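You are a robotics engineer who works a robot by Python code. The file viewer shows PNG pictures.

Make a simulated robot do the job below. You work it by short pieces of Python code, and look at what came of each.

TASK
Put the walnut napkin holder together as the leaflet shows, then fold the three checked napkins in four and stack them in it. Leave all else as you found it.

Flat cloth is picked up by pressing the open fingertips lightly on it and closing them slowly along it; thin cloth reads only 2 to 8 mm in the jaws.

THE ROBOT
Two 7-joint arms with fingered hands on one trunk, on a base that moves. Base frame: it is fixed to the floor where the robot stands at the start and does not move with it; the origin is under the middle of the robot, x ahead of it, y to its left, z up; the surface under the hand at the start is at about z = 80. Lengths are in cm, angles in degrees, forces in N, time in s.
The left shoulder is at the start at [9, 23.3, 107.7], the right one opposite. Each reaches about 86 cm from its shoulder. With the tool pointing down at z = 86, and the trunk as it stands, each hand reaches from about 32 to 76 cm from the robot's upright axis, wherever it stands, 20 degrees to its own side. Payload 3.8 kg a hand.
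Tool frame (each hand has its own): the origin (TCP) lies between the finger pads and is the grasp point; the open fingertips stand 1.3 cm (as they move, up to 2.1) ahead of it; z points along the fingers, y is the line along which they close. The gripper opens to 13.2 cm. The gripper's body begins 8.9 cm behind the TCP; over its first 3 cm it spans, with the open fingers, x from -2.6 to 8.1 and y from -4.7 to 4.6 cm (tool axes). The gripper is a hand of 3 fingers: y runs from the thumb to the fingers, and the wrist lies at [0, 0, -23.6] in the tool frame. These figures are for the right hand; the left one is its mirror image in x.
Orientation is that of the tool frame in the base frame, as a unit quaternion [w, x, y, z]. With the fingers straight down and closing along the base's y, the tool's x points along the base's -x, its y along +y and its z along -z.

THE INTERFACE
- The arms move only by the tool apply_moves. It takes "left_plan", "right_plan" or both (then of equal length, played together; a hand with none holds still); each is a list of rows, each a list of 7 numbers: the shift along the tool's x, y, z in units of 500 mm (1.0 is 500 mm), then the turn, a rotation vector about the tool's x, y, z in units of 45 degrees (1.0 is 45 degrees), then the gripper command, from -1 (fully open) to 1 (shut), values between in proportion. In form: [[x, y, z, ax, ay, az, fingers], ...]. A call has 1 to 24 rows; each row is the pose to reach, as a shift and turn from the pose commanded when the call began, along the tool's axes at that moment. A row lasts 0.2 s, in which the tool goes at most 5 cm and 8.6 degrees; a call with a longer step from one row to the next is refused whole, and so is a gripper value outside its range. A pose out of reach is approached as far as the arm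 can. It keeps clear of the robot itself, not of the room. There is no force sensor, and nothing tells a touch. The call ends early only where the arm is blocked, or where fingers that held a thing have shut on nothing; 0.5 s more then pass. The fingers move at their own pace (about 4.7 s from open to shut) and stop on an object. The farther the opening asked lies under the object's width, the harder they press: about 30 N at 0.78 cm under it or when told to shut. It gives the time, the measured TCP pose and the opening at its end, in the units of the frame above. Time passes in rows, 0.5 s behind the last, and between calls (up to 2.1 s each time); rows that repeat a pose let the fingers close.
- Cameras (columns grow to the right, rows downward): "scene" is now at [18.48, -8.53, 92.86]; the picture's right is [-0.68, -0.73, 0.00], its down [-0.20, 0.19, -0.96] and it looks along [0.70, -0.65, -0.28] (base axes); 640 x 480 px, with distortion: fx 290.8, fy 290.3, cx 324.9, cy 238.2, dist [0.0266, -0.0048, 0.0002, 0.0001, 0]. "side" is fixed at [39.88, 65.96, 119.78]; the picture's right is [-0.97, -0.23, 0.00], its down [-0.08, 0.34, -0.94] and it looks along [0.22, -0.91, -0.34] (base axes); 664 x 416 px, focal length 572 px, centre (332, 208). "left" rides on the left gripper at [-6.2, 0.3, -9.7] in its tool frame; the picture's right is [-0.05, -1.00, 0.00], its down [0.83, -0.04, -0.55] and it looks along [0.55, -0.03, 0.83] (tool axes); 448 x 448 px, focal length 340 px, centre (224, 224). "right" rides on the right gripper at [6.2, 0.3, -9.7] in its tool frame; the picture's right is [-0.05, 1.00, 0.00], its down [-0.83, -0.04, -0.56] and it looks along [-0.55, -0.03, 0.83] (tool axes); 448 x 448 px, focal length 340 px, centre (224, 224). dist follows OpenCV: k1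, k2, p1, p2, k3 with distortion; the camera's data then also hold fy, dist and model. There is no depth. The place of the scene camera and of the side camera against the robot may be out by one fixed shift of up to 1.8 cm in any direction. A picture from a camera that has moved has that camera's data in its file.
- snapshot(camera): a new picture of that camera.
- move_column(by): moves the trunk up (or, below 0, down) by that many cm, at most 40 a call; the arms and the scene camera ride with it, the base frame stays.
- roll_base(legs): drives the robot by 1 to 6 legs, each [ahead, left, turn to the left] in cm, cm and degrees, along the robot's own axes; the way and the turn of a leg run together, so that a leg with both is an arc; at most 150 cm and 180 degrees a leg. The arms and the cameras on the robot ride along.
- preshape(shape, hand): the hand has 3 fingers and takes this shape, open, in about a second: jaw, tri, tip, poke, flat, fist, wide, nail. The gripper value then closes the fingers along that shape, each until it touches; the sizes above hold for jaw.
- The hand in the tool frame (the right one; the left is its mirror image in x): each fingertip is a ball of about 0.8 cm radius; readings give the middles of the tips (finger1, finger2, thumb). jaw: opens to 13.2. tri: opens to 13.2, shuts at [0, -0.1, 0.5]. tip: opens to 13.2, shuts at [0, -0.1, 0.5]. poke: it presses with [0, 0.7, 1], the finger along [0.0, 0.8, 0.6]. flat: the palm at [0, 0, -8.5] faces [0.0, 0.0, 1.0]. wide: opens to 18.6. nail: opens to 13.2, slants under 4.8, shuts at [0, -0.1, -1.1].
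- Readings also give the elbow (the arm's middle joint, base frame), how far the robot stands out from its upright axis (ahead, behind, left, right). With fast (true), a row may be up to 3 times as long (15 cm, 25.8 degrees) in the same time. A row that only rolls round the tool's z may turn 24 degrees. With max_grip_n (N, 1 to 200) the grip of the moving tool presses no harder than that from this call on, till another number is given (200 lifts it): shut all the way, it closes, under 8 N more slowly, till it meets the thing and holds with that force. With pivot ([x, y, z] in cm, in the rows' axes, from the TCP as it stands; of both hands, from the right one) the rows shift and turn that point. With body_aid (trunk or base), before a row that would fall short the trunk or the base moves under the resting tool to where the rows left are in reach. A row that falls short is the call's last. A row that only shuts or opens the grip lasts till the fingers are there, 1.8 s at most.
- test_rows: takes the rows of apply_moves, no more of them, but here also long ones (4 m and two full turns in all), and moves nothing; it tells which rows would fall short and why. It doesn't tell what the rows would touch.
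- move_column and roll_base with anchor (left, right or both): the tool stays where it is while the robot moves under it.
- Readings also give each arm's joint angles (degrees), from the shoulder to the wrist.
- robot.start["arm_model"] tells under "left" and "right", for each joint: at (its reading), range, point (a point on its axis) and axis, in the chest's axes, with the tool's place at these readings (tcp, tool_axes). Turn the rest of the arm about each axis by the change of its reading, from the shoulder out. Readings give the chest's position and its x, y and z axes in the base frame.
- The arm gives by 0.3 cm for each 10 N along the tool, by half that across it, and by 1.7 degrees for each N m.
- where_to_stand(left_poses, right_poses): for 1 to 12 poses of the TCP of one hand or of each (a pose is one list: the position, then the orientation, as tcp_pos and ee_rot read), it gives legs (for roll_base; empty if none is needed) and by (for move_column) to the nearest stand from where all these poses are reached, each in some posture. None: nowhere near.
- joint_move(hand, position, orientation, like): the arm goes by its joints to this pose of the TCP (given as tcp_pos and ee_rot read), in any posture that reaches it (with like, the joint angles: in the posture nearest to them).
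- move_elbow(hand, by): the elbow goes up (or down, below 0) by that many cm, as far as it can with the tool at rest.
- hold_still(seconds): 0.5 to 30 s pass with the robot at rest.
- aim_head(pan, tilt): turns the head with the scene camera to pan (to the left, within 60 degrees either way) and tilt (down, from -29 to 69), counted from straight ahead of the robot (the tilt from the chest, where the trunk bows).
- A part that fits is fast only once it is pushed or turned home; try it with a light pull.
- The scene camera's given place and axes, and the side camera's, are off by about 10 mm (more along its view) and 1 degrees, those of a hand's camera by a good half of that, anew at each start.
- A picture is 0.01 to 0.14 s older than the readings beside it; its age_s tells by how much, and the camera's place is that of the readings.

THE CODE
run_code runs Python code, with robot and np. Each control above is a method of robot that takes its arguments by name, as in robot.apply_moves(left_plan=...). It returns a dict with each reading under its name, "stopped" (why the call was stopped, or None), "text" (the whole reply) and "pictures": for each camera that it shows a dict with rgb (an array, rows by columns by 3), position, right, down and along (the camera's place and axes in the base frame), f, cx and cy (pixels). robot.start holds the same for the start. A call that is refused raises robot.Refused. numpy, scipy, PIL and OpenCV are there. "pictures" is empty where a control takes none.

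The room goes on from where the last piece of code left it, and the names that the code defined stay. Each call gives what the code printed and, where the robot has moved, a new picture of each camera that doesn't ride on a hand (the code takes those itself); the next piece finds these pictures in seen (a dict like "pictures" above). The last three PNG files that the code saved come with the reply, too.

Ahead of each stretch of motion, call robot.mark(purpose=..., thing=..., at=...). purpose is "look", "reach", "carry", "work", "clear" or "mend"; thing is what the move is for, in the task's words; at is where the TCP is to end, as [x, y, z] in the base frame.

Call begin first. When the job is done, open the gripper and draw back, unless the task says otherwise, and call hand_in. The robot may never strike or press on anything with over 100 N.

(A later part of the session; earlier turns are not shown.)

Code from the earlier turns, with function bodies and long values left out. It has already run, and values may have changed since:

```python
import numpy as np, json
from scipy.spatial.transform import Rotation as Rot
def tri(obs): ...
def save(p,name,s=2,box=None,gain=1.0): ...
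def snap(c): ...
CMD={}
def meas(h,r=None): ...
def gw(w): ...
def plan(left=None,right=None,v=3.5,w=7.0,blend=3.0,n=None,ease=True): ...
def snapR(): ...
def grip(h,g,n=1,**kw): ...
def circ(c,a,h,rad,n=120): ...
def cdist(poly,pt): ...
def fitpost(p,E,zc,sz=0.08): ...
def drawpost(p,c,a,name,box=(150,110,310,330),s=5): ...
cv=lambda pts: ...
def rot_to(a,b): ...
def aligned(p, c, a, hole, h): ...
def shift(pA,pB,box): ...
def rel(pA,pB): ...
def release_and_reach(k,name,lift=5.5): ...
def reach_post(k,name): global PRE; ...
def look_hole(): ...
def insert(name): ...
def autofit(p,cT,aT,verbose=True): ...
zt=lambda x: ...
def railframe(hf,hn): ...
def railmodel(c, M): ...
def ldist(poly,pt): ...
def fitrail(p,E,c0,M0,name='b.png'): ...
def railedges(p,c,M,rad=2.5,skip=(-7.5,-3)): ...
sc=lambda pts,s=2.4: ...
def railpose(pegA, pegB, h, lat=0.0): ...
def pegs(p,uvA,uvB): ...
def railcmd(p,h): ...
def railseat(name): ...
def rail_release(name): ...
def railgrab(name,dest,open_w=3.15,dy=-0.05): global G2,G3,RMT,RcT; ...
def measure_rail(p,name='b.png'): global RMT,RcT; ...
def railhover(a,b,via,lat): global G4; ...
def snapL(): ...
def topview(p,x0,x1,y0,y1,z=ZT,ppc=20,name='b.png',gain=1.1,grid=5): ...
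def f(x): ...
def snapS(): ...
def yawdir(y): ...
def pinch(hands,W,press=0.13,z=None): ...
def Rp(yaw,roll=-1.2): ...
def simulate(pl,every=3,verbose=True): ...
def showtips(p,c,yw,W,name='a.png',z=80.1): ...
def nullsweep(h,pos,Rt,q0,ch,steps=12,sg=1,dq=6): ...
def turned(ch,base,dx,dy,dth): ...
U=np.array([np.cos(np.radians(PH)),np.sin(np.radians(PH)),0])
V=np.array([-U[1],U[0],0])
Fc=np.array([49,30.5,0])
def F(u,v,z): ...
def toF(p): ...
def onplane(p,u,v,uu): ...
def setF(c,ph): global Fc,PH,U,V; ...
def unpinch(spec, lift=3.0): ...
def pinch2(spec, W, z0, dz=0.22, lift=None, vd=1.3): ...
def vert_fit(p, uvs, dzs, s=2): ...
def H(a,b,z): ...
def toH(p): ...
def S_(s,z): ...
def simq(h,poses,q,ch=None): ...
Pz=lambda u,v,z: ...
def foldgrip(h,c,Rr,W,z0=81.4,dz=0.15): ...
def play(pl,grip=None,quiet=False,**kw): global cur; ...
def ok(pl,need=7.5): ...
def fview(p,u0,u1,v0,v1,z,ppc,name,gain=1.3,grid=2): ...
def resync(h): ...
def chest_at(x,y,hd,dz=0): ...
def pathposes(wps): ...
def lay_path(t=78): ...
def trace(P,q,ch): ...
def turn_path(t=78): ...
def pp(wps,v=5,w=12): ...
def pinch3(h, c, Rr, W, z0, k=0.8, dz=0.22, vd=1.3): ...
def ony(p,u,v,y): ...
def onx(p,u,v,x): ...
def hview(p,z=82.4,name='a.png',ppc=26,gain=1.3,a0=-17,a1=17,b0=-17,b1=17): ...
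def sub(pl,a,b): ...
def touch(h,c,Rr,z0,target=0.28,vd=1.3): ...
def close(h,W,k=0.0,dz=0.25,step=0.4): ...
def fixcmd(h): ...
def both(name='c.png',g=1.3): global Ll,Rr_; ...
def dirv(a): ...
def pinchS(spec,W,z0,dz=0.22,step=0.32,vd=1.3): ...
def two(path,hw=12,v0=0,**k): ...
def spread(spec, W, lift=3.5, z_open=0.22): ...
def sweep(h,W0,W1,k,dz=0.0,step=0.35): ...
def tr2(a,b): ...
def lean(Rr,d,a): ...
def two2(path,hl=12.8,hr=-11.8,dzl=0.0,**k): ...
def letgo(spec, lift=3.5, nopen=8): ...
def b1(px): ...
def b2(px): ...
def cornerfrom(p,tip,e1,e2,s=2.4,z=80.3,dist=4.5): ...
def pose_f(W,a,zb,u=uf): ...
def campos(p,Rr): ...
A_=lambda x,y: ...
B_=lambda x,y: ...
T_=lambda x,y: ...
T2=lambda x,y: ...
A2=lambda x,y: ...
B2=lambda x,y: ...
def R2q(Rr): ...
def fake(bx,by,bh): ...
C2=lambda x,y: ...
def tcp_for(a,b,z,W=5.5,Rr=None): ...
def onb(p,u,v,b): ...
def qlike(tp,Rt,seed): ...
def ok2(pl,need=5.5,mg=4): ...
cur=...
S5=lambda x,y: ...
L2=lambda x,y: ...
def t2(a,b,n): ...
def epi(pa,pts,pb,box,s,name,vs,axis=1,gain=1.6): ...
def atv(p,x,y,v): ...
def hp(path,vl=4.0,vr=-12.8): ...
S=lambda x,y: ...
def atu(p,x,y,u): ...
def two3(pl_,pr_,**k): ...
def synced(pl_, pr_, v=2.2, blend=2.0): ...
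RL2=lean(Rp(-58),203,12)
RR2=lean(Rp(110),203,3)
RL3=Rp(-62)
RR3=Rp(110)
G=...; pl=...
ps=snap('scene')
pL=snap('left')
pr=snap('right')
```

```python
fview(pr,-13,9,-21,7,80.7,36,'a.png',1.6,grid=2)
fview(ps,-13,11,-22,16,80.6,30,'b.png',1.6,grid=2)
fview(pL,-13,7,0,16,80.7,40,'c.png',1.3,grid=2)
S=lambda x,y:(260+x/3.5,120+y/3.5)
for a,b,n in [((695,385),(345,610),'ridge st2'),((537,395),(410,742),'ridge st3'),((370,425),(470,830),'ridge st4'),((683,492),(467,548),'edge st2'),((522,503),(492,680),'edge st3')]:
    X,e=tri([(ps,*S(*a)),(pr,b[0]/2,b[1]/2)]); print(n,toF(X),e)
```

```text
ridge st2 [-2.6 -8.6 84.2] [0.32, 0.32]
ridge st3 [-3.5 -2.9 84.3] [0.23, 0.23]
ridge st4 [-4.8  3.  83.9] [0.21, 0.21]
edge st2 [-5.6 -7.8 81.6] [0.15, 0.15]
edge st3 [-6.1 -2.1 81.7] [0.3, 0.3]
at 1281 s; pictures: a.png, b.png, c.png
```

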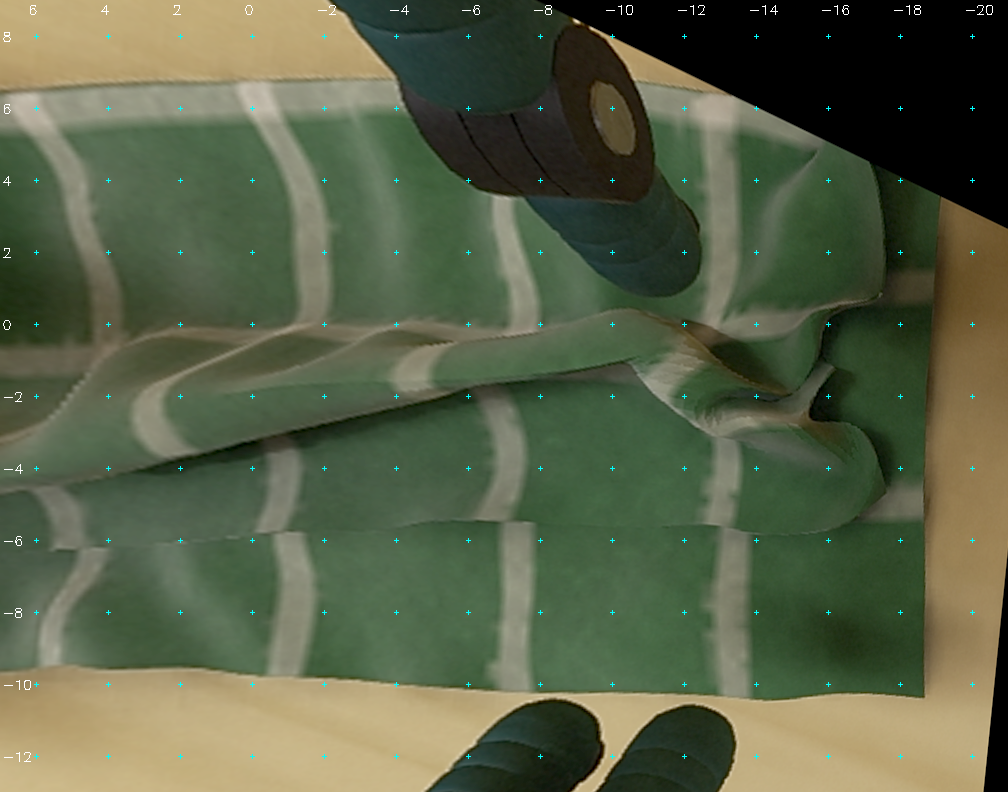

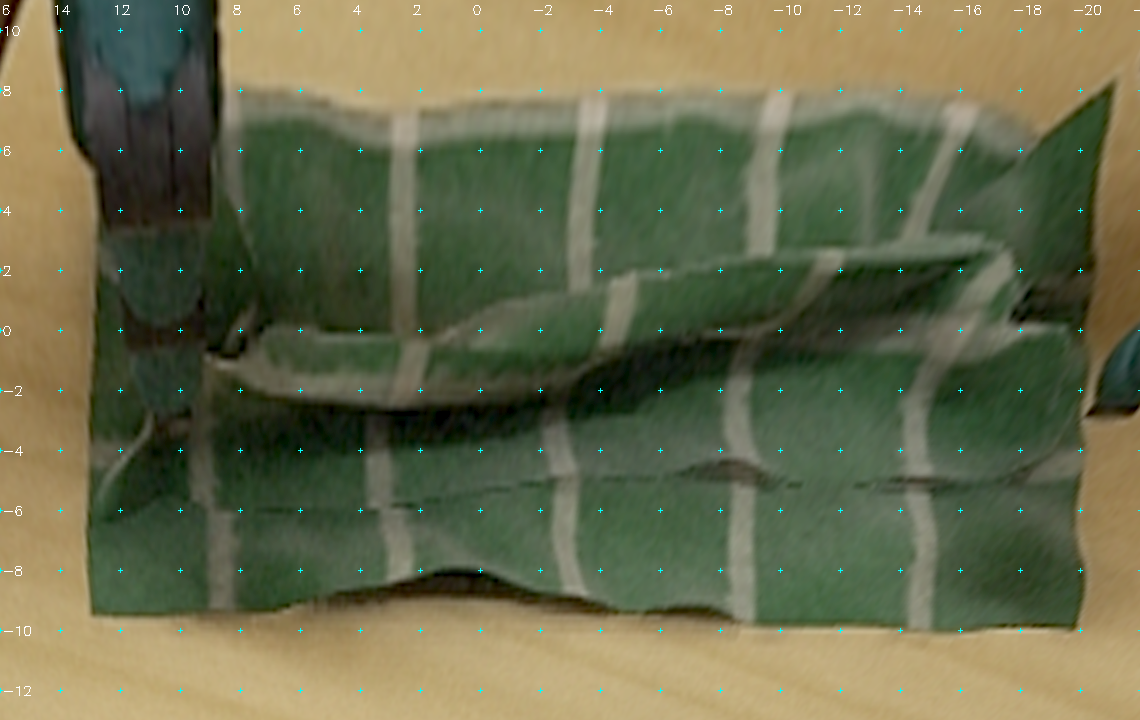

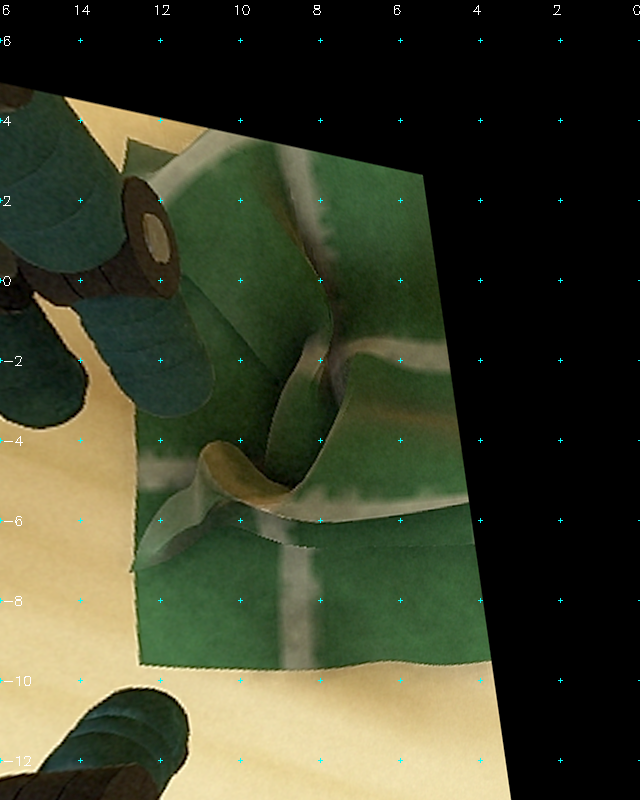

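```python
def tipsF(h):
    p,Rr=meas(h); return np.array([ (lambda d:[d@U,d@V,d[2]])(p+Rr@np.array(t)-Fc) for t in cur[h+'_fingertips']]).round(2)
print(tipsF('left'),tipsF('right'))
RLs=Rp(-67,-1.0); RRs=Rp(113,-1.0)
pl=plan(left=[(F(-3.6,6.6,86.3),RLs),(F(-3.6,6.6,82.9),RLs),(F(-2.2,6.6,82.6),RLs)],right=[(F(-1.5,-11.5,86.3),RRs),(F(-1.3,-11.5,83.2),RRs),(F(-1.0,-11.5,82.7),RRs)],v=1.5,blend=0.8)
n=len(pl['left'])
if ok2(pl,need=6.5):
    robot.mark(purpose='work',thing='green napkin, smooth the top layer',at=list(F(-1,-11.5,81.6)))
    play(pl,{'left':gw(5.6),'right':gw(5.2)})
    print(tipsF('left'),tipsF('right'))
    ps=snap('scene'); save(ps,'a.png',3.5,(260,120,620,330),1.5); pL=snap('left'); pr=snap('right')
    save(pL,'b.png',2,None,1.3); save(pr,'c.png',2,None,1.5)
```

```text
[[ -3.95   9.37  86.34]
 [ -4.16  11.69  86.32]
 [-10.34  10.01  86.19]] [[ -9.91 -15.82  86.13]
 [ -9.73 -13.45  86.05]
 [ -1.34 -15.04  86.18]]
left end q [  81.   29.  -80.   69.  -98.   77. -113.] elbow [ 23.  52. 113.] wrist [ 46.  34. 106.] min clear [37.6 22.1 22. ] margin 35 ik err 0.01
right end q [ 84.  29. -85.  55. -87.  74.  32.] elbow [ 36.  -3. 115.] wrist [ 55.  18. 106.] min clear [ 7.9  8.7 21.4] margin 38 ik err 0.01
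t=1283.0 left at [46.4  34.49 82.67] err [0.   0.07 0.07] ang 0.47 w 5.55 q [81.2, 29.3, -79.7, 69.8, -98.1, 76.6, -112.0] elb [23.2, 52.38, 113.31]
t=1283.0 right at [54.55 18.3  82.75] err [-0.02  0.08  0.05] ang 0.91 w 5.15 q [84.2, 29.9, -85.2, 56.2, -88.0, 73.5, 32.7] elb [35.99, -3.62, 114.8]
[[ 1.48  5.51 82.31]
 [ 1.45  7.92 82.22]
 [-5.92  6.61 82.19]] [[ -4.42 -12.58  82.26]
 [ -4.33 -10.18  82.23]
 [  2.49 -11.47  82.27]]
at 1283 s; pictures: scene, side, a.png, b.png, c.png
```

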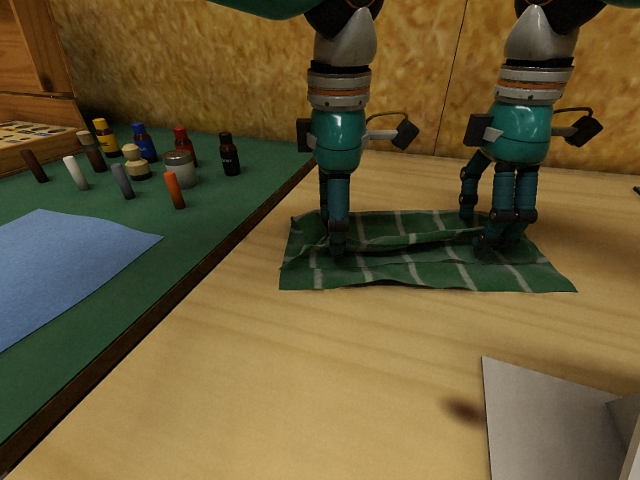

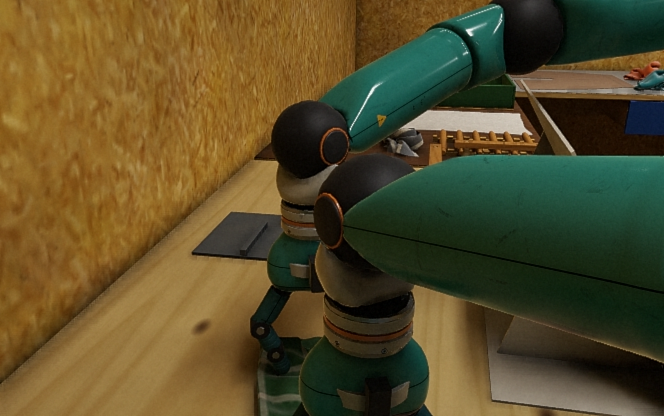

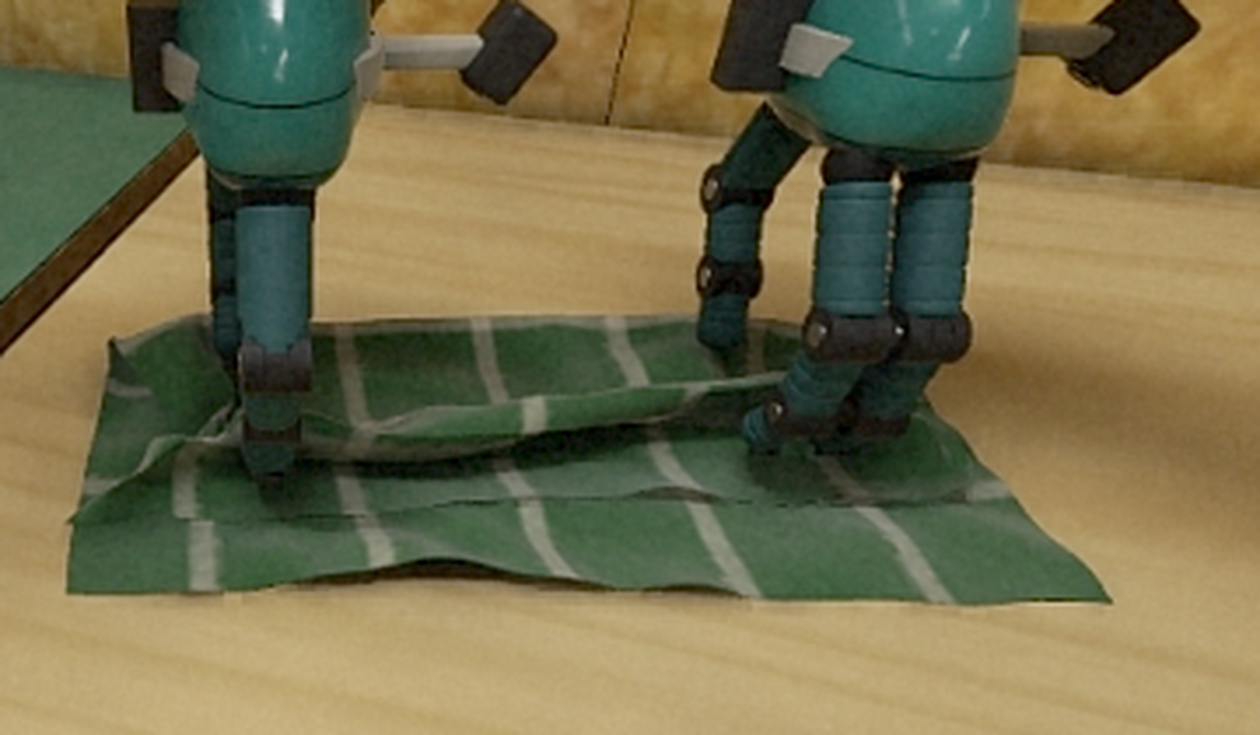

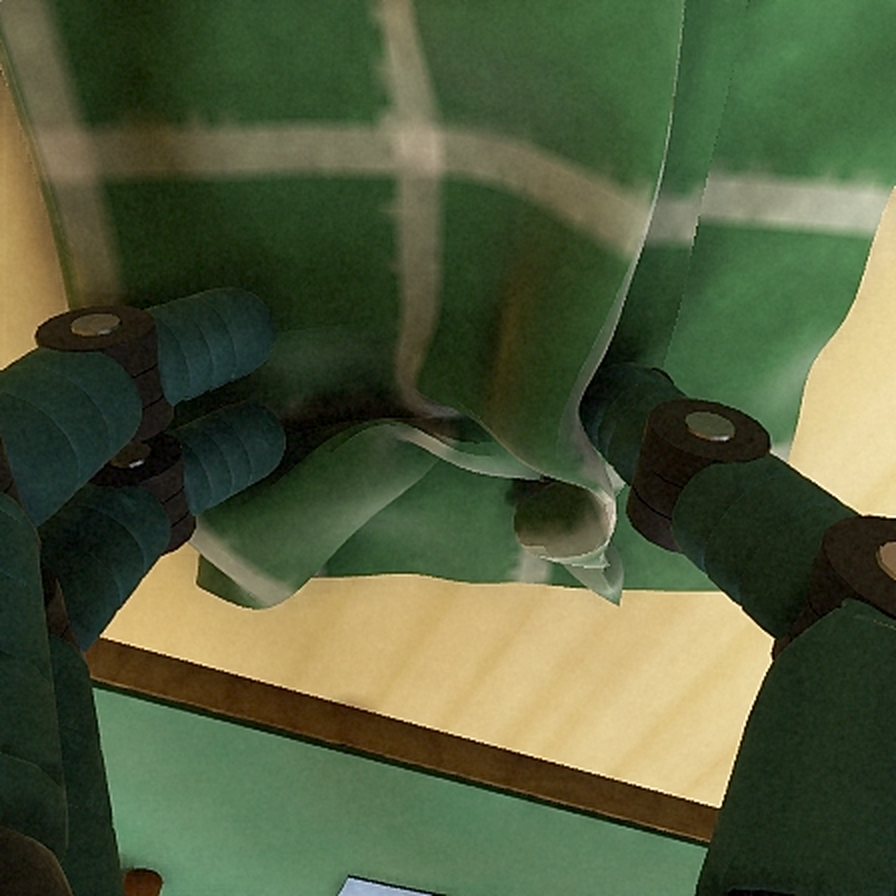

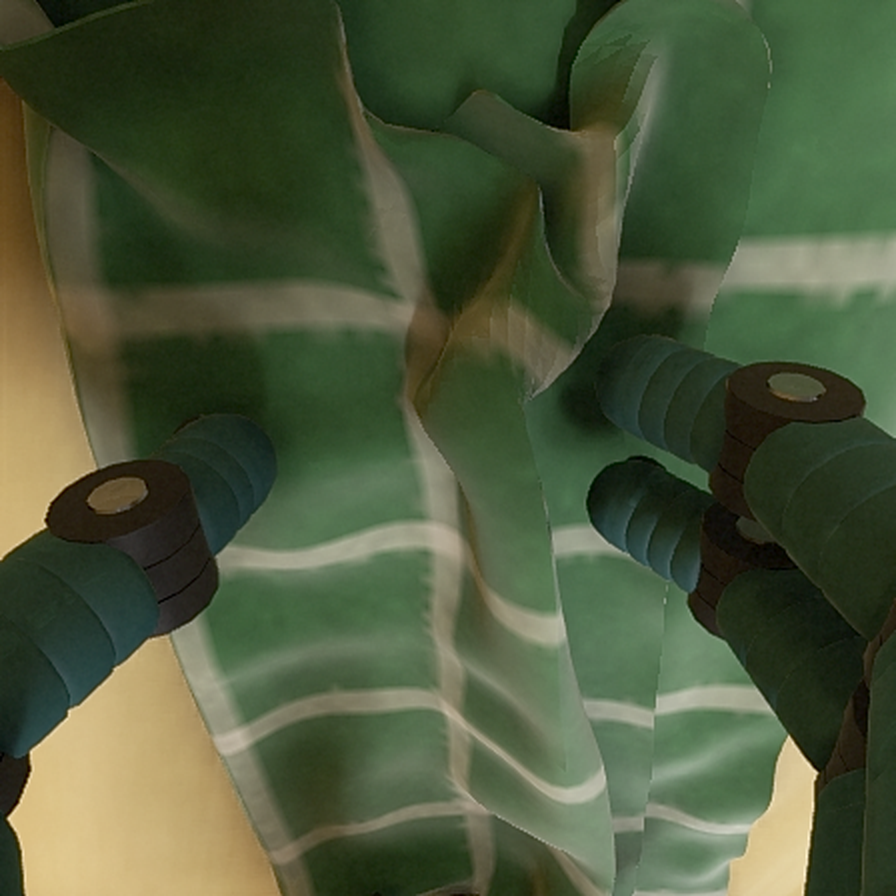

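```python
RLs=Rp(-67,-0.4); RRs=Rp(113,-0.9)
cL=F(-0.4,6.6,0); cR=F(0.45,-11.5,0)
P={'left':[],'right':[]}; G={'left':[],'right':[]}
for i in range(1,6):
    f=i/5
    P['left'].append((F(-2.2+1.8*f,6.6,82.6),RLs)); G['left'].append(gw(5.6+2.5*f))
    P['right'].append((F(-1.0+1.45*f,-11.5,82.7),RRs)); G['right'].append(gw(5.2+2.3*f))
for z in (82.3,81.9,81.55,81.5):
    P['left'].append((np.r_[cL[:2],z],RLs)); P['right'].append((np.r_[cR[:2],z],RRs)); G['left'].append(gw(8.1)); G['right'].append(gw(7.5))
if ok2(P,need=6.3):
    play(P,G); print(tipsF('left'),tipsF('right'))
```

```text
left end q [  81.   26.  -79.   61.  -97.   76. -118.] elbow [ 24.  51. 112.] wrist [ 48.  35. 105.] min clear [36.2 24.5 24.6] margin 38 ik err 0.01
right end q [ 84.  25. -85.  45. -87.  74.  26.] elbow [ 35.  -1. 114.] wrist [ 56.  19. 105.] min clear [ 6.8  7.5 24.5] margin 40 ik err 0.01
t=1285.1 left at [48.05 35.22 81.56] err [-0.    0.1   0.06] ang 0.61 w 8.05 q [80.9, 26.5, -79.6, 62.0, -97.2, 75.8, -117.8] elb [23.49, 51.09, 112.61]
t=1285.1 right at [55.97 18.84 81.61] err [0.06 0.05 0.11] ang 0.81 w 7.45 q [83.7, 25.4, -84.8, 46.8, -87.4, 73.4, 27.6] elb [35.6, -1.32, 113.69]
[[ 4.52  5.52 81.12]
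 [ 4.46  7.93 81.27]
 [-5.28  6.69 81.04]] [[ -4.05 -12.66  81.1 ]
 [ -4.04 -10.23  81.11]
 [  5.09 -11.48  81.18]]
at 1285 s; pictures: scene, side
```

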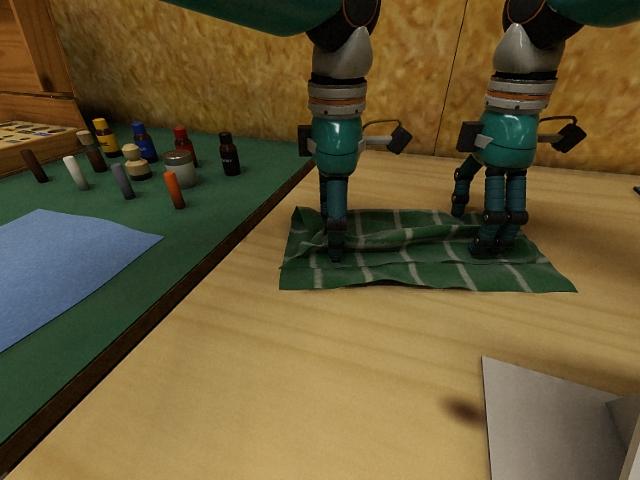

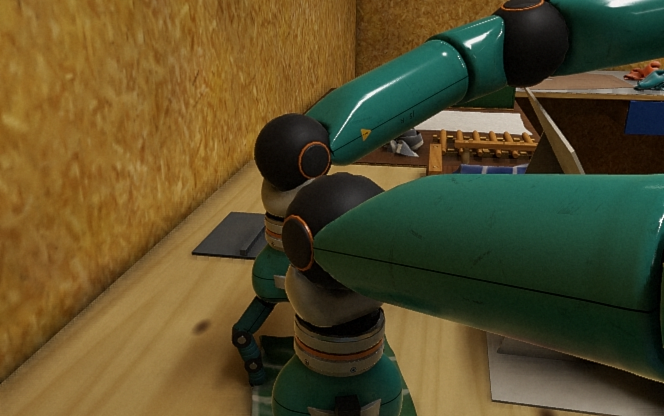

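```python
P={'left':[(np.r_[cL[:2],81.15],RLs)],'right':[(np.r_[cR[:2],81.2],RRs)]}
play(P); print(tipsF('left'),tipsF('right'))
```

```text
t=1285.4 left at [48.06 35.22 81.35] err [0.01 0.1  0.2 ] ang 0.61 w 8.05 q [80.7, 26.3, -79.7, 61.6, -97.2, 75.6, -118.0] elb [23.52, 51.01, 112.51]
t=1285.4 right at [55.98 18.83 81.53] err [0.07 0.04 0.33] ang 0.71 w 7.45 q [83.6, 25.1, -84.8, 46.3, -87.4, 73.4, 27.2] elb [35.49, -1.21, 113.59]
[[ 4.53  5.51 80.91]
 [ 4.47  7.92 81.06]
 [-5.27  6.69 80.83]] [[ -4.04 -12.68  81.03]
 [ -4.04 -10.25  81.04]
 [  5.09 -11.49  81.09]]
at 1286 s; pictures: scene, side
```

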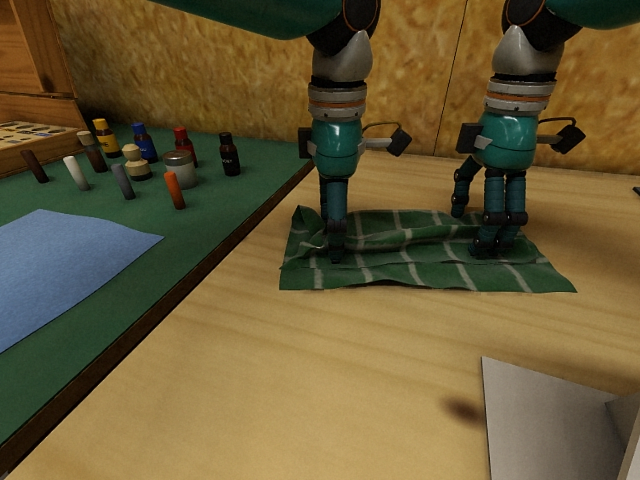

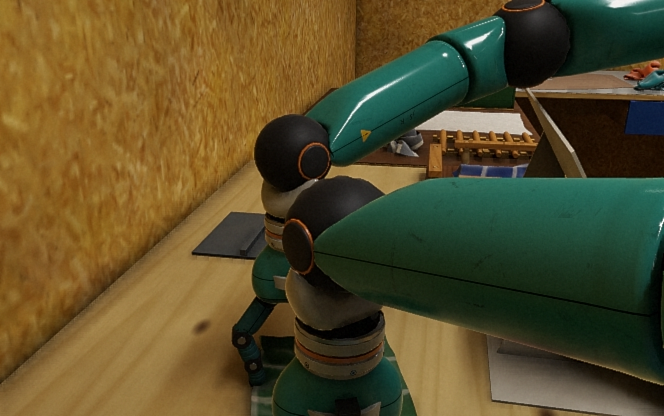

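```python
RLs=Rp(-67,0.4)
P={'left':[(np.r_[cL[:2],81.08],RLs)],'right':[(np.r_[cR[:2],81.2],RRs)]}; G={'left':[gw(8.1)],'right':[gw(7.5)]}
for i in range(1,13):
    f=min(1,i/11)
    P['left'].append((F(-0.4-1.7*f,6.6+0.2*f,81.08),RLs)); G['left'].append(gw(8.1+3.4*f))
    P['right'].append((F(0.45-2.5*f,-11.5-0.2*f,81.2),RRs)); G['right'].append(gw(7.5+5.0*f))
play(P,G); print(tipsF('left'),tipsF('right'))
ps=snap('scene'); save(ps,'a.png',3.5,(260,120,620,330),1.5); pL=snap('left'); pr=snap('right')
save(pL,'b.png',2,None,1.3); save(pr,'c.png',2,None,1.5)
```

```text
t=1288.7 left at [46.37 34.64 81.23] err [-0.04  0.    0.15] ang 0.43 w 11.6 q [80.1, 28.0, -79.9, 66.7, -97.3, 76.0, -114.8] elb [23.2, 52.01, 112.4]
t=1288.7 right at [53.7  17.71 81.35] err [0.02 0.08 0.15] ang 0.67 w 12.53 q [82.8, 30.9, -85.8, 58.6, -88.9, 72.2, 34.0] elb [35.9, -4.39, 114.1]
[[ 4.32  5.6  80.65]
 [ 4.42  8.02 80.76]
 [-9.09  6.89 80.81]] [[ -9.18 -12.8   80.85]
 [ -9.08 -10.44  80.89]
 [  5.28 -11.65  80.91]]
at 1289 s; pictures: scene, side, a.png, b.png, c.png
```

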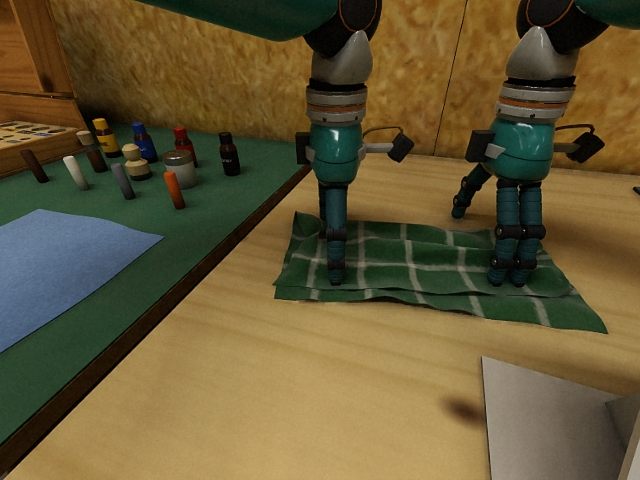

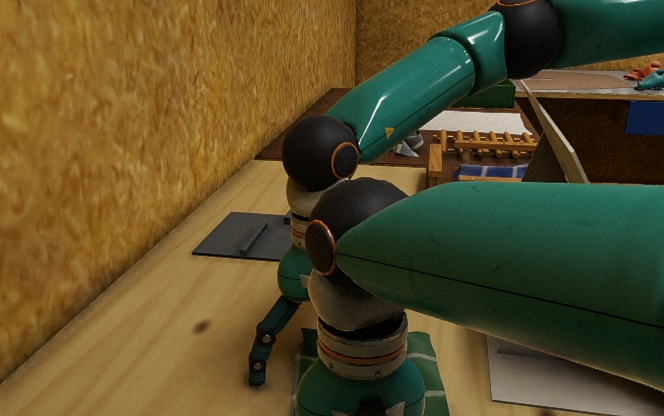

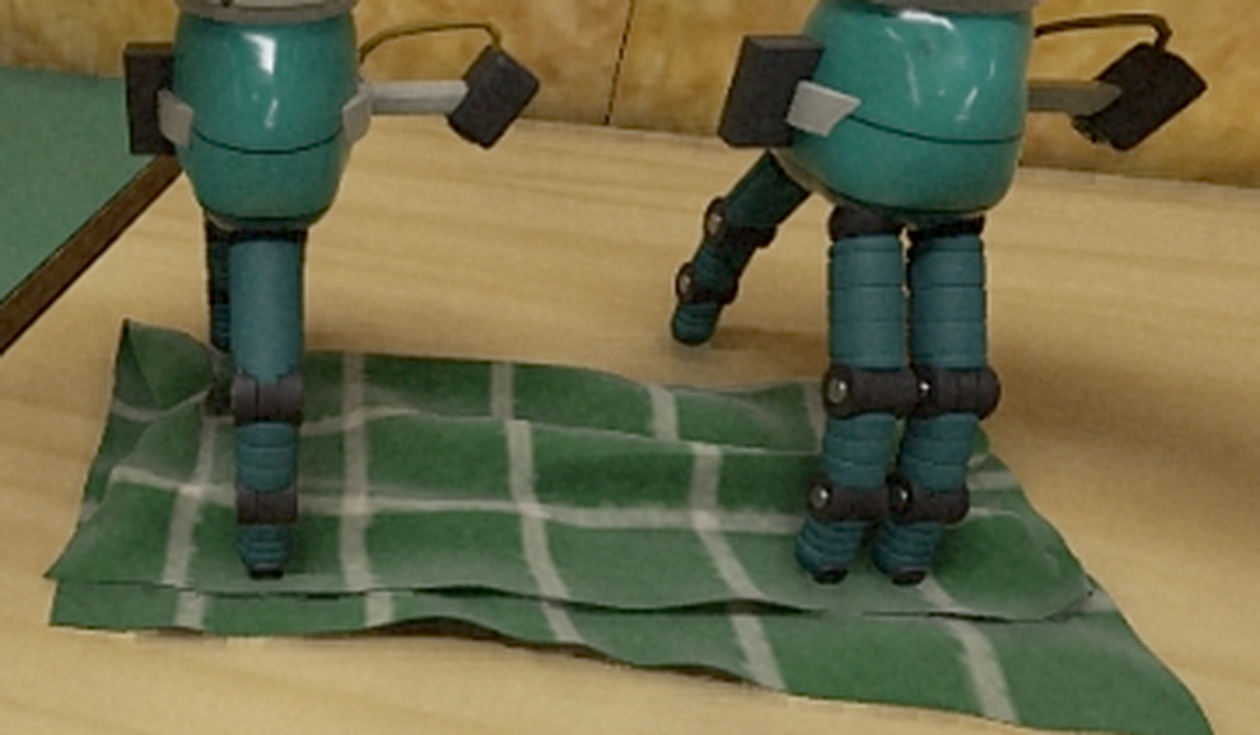

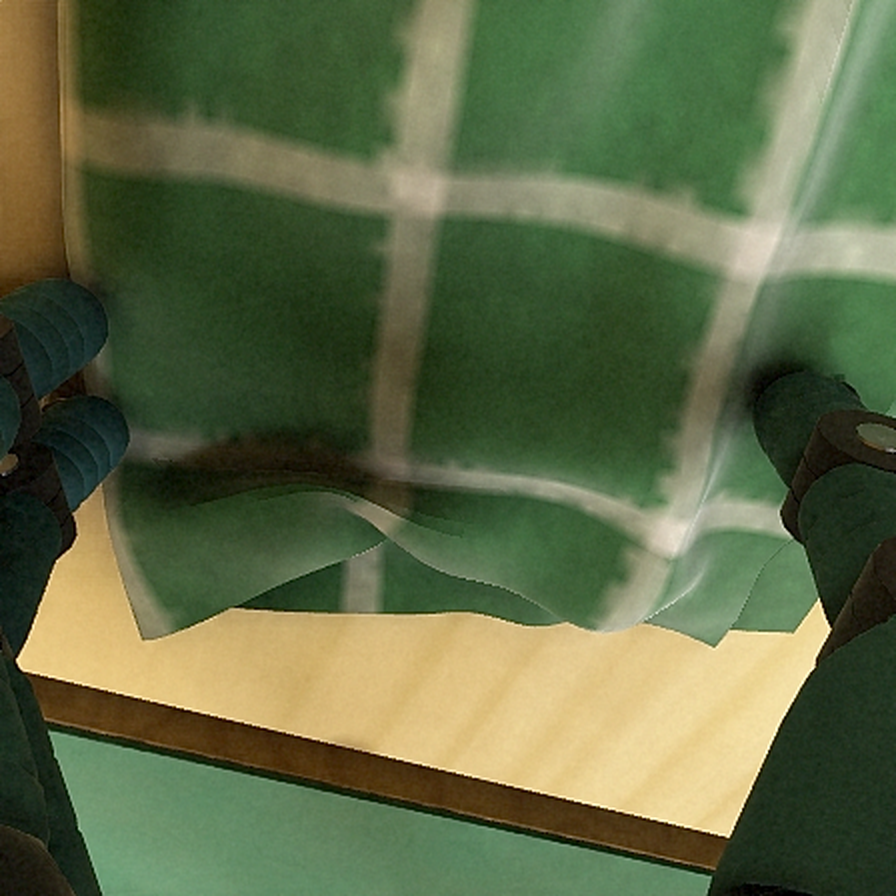

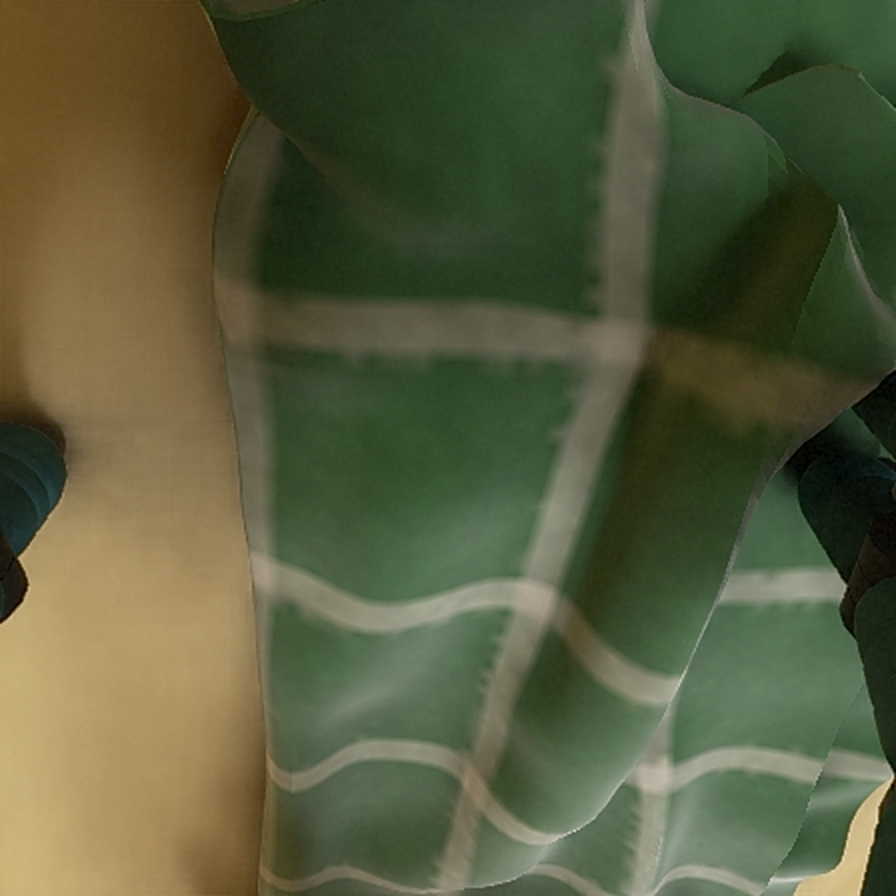

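```python
robot.mark(purpose='mend',thing='green napkin, smooth the top layer',at=list(F(-4.5,-12,87)))
pl=plan(left=[(CMD['left'][0]+[0,0,3],RLs),(F(-3,8,88),RLs)],right=[(CMD['right'][0]+[0,0,4.5],RRs),(F(-4.5,-12,87.5),Rp(105,-1))],v=2.0,blend=1)
n=len(pl['left'])
if ok2(pl,need=6.3):
    play(pl,{'left':[gw(11.6)]*n,'right':[gw(12.5)]*2+[gw(7)]*(n-2)})
    ps=snap('scene'); save(ps,'a.png',3.3,(260,130,640,350),1.5); pL=snap('left'); pr=snap('right')
    fview(pr,-17,7,-21,7,80.7,36,'b.png',1.6,grid=2); save(pr,'c.png',2,None,1.5)
```

```text
left end q [  84.   34.  -77.   76.  -94.   82. -111.] elbow [ 23.  55. 116.] wrist [ 45.  35. 112.] min clear [37.2 24.7 24.5] margin 33 ik err 0.01
right end q [ 87.  39. -85.  73. -87.  77.  48.] elbow [ 36.  -8. 118.] wrist [ 52.  17. 111.] min clear [ 7.7  8.5 21. ] margin 38 ik err 0.01
t=1290.4 left at [44.99 35.44 88.03] err [-0.12  0.05  0.03] ang 0.73 w 11.57 q [84.5, 35.0, -77.4, 77.4, -94.2, 81.5, -110.5] elb [22.59, 54.81, 116.21]
t=1290.4 right at [51.55 16.44 87.53] err [0.   0.04 0.03] ang 0.6 w 7.28 q [87.1, 39.6, -84.5, 73.6, -87.5, 76.5, 48.7] elb [36.28, -8.2, 118.19]
at 1290 s; pictures: scene, side, a.png, b.png, c.png
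```

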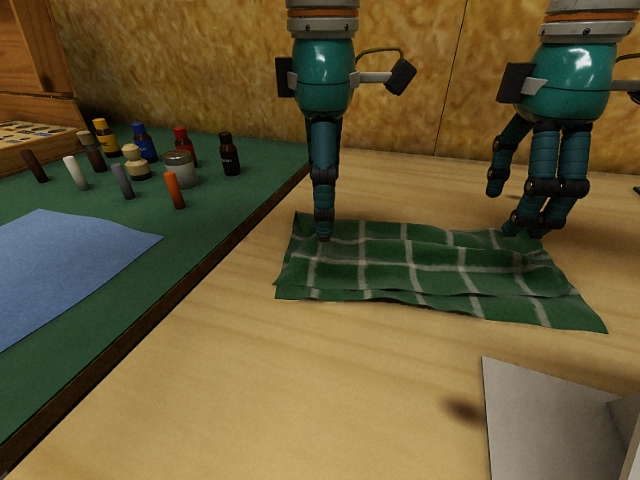

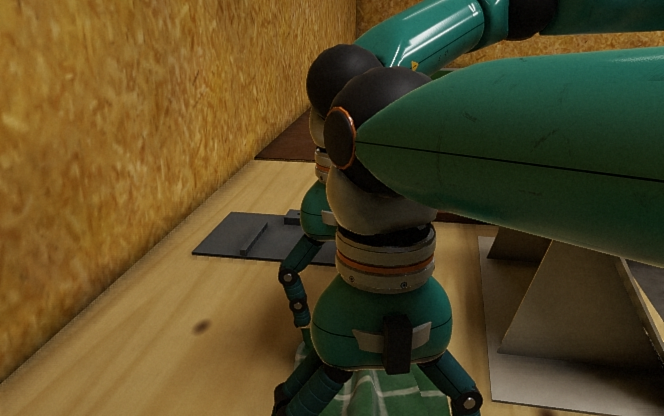

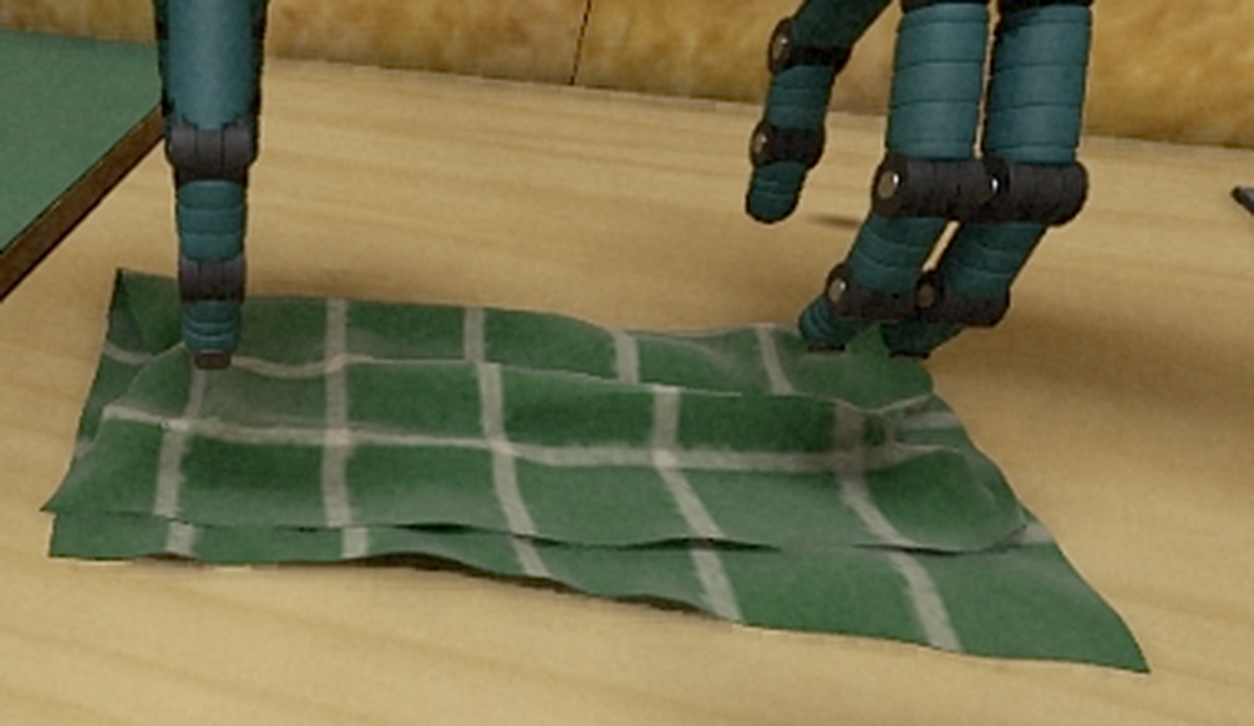

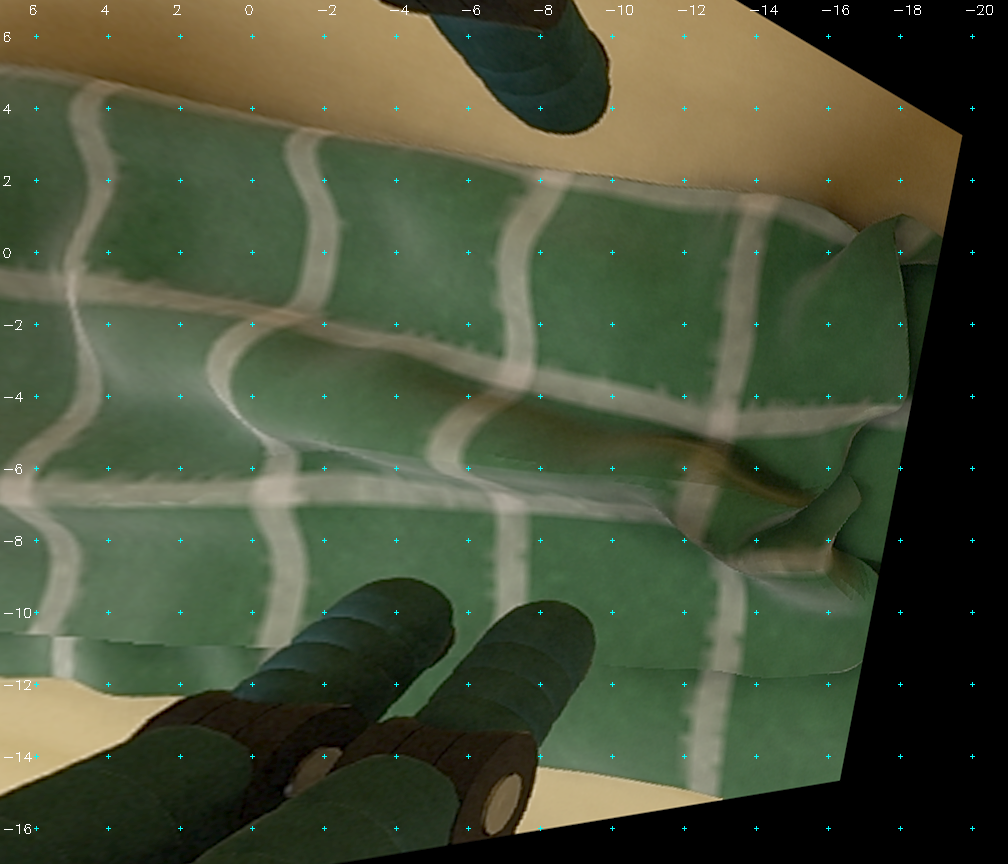

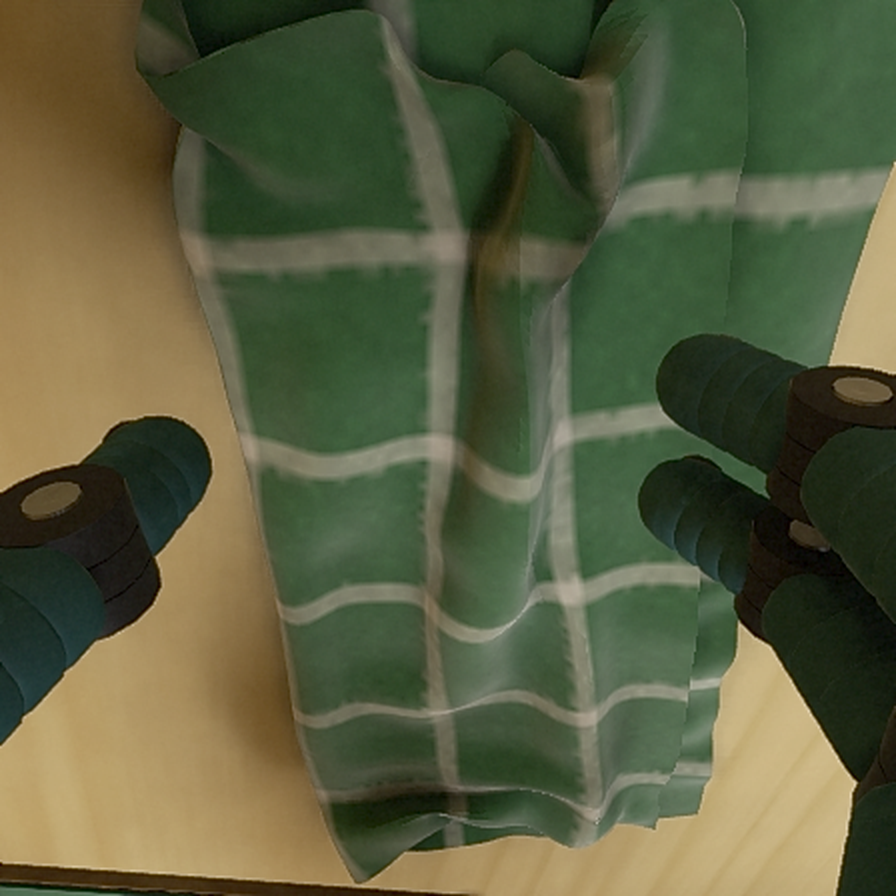

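```python
def rerr(h):
    return np.degrees(Rot.from_matrix(CMD[h][1].T@meas(h)[1]).as_rotvec()).round(2)
RRs=Rp(104,-1.6); cR=F(-6.3,-13.6,0)
pl=plan(right=[(np.r_[cR[:2],86],RRs),(np.r_[cR[:2],82.3],RRs)],v=1.6,blend=0.8)
if ok2(pl,need=6.3):
    play(pl,{'right':gw(6.6)}); r0=rerr('right'); print(r0,tipsF('right'))
    pr=snap('right'); save(pr,'c.png',2,None,1.5)
    play({'right':[(np.r_[cR[:2],z],RRs) for z in (81.8,81.4,81.1,81.1)]}); print(rerr('right')-r0,tipsF('right'))
```

```text
right end q [ 82.  40. -86.  74. -90.  72.  49.] elbow [ 36. -10. 116.] wrist [ 51.  14. 106.] min clear [ 8.6  9.3 20.2] margin 38 ik err 0.01
t=1292.0 right at [50.53 14.25 82.29] err [ 0.02  0.03 -0.01] ang 0.78 w 6.6 q [82.0, 40.6, -86.4, 75.3, -90.7, 71.8, 50.1] elb [35.91, -9.71, 115.52]
[0.78 0.06 0.1 ] [[-10.59 -14.13  81.88]
 [-10.12 -11.78  81.85]
 [ -2.05 -14.27  81.79]]
t=1293.0 right at [50.61 14.29 81.49] err [0.1  0.07 0.39] ang 0.95 w 6.65 q [81.3, 39.8, -86.6, 74.1, -91.1, 71.1, 49.7] elb [35.89, -9.4, 115.0]
[0.16 0.02 0.  ] [[-10.5  -14.13  81.07]
 [-10.03 -11.77  81.04]
 [ -1.98 -14.24  81.04]]
at 1293 s; pictures: scene, side, c.png
```

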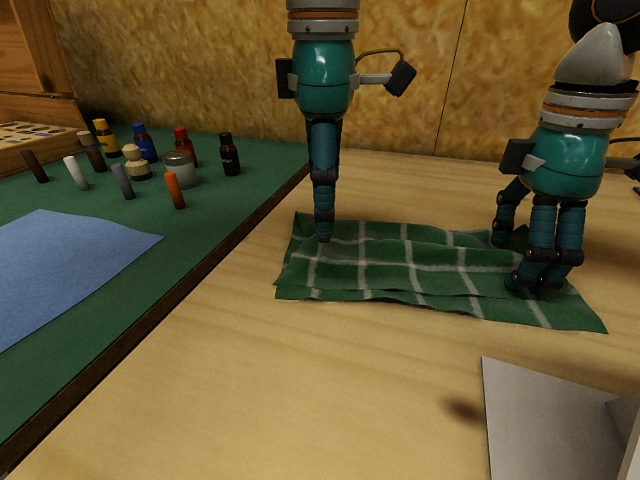

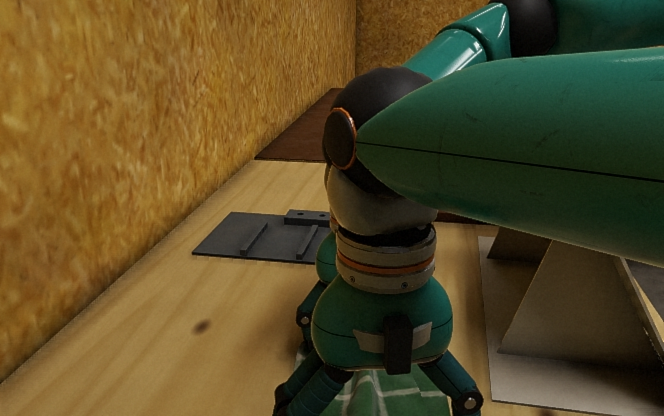

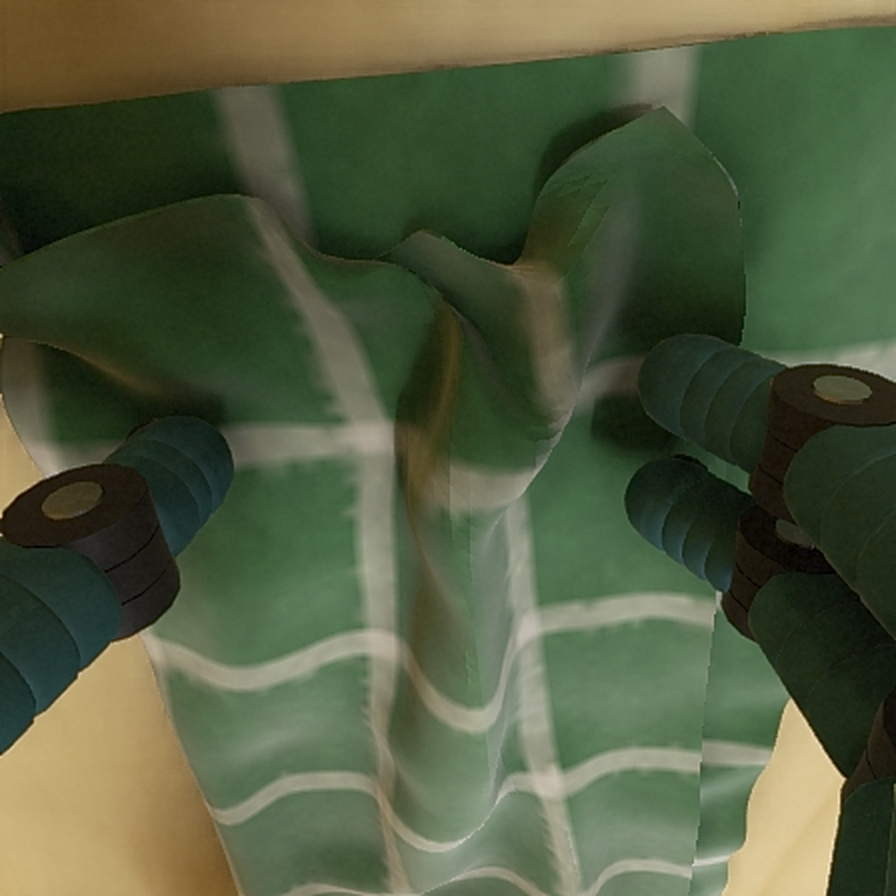

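```python
RRs=Rp(104,-1.9); d=RRs[:,1].copy(); d[2]=0; d/=np.linalg.norm(d)
c0=np.r_[cR[:2],81.1]
P={'right':[(c0+d*1.9*min(1,i/11)-[0,0,0.08*i/12],RRs) for i in range(0,13)]}; G={'right':[gw(6.6+3.8*min(1,i/11)) for i in range(0,13)]}
robot.mark(purpose='work',thing='green napkin, smooth the top layer',at=list(P['right'][-1][0]))
play(P,G); print(rerr('right')-r0,tipsF('right'))
ps=snap('scene'); save(ps,'a.png',3.3,(260,130,640,350),1.5); pr=snap('right'); save(pr,'c.png',2,None,1.5)
```

```text
t=1296.1 right at [48.87 13.96 81.52] err [0.2 0.2 0.5] ang 1.42 w 10.45 q [81.0, 42.1, -87.0, 80.0, -92.5, 70.5, 53.5] elb [35.8, -10.71, 115.31]
[ 0.64 -0.12  0.  ] [[-13.78 -13.53  80.91]
 [-13.23 -11.14  80.95]
 [ -2.51 -14.07  80.98]]
at 1297 s; pictures: scene, side, a.png, c.png
```

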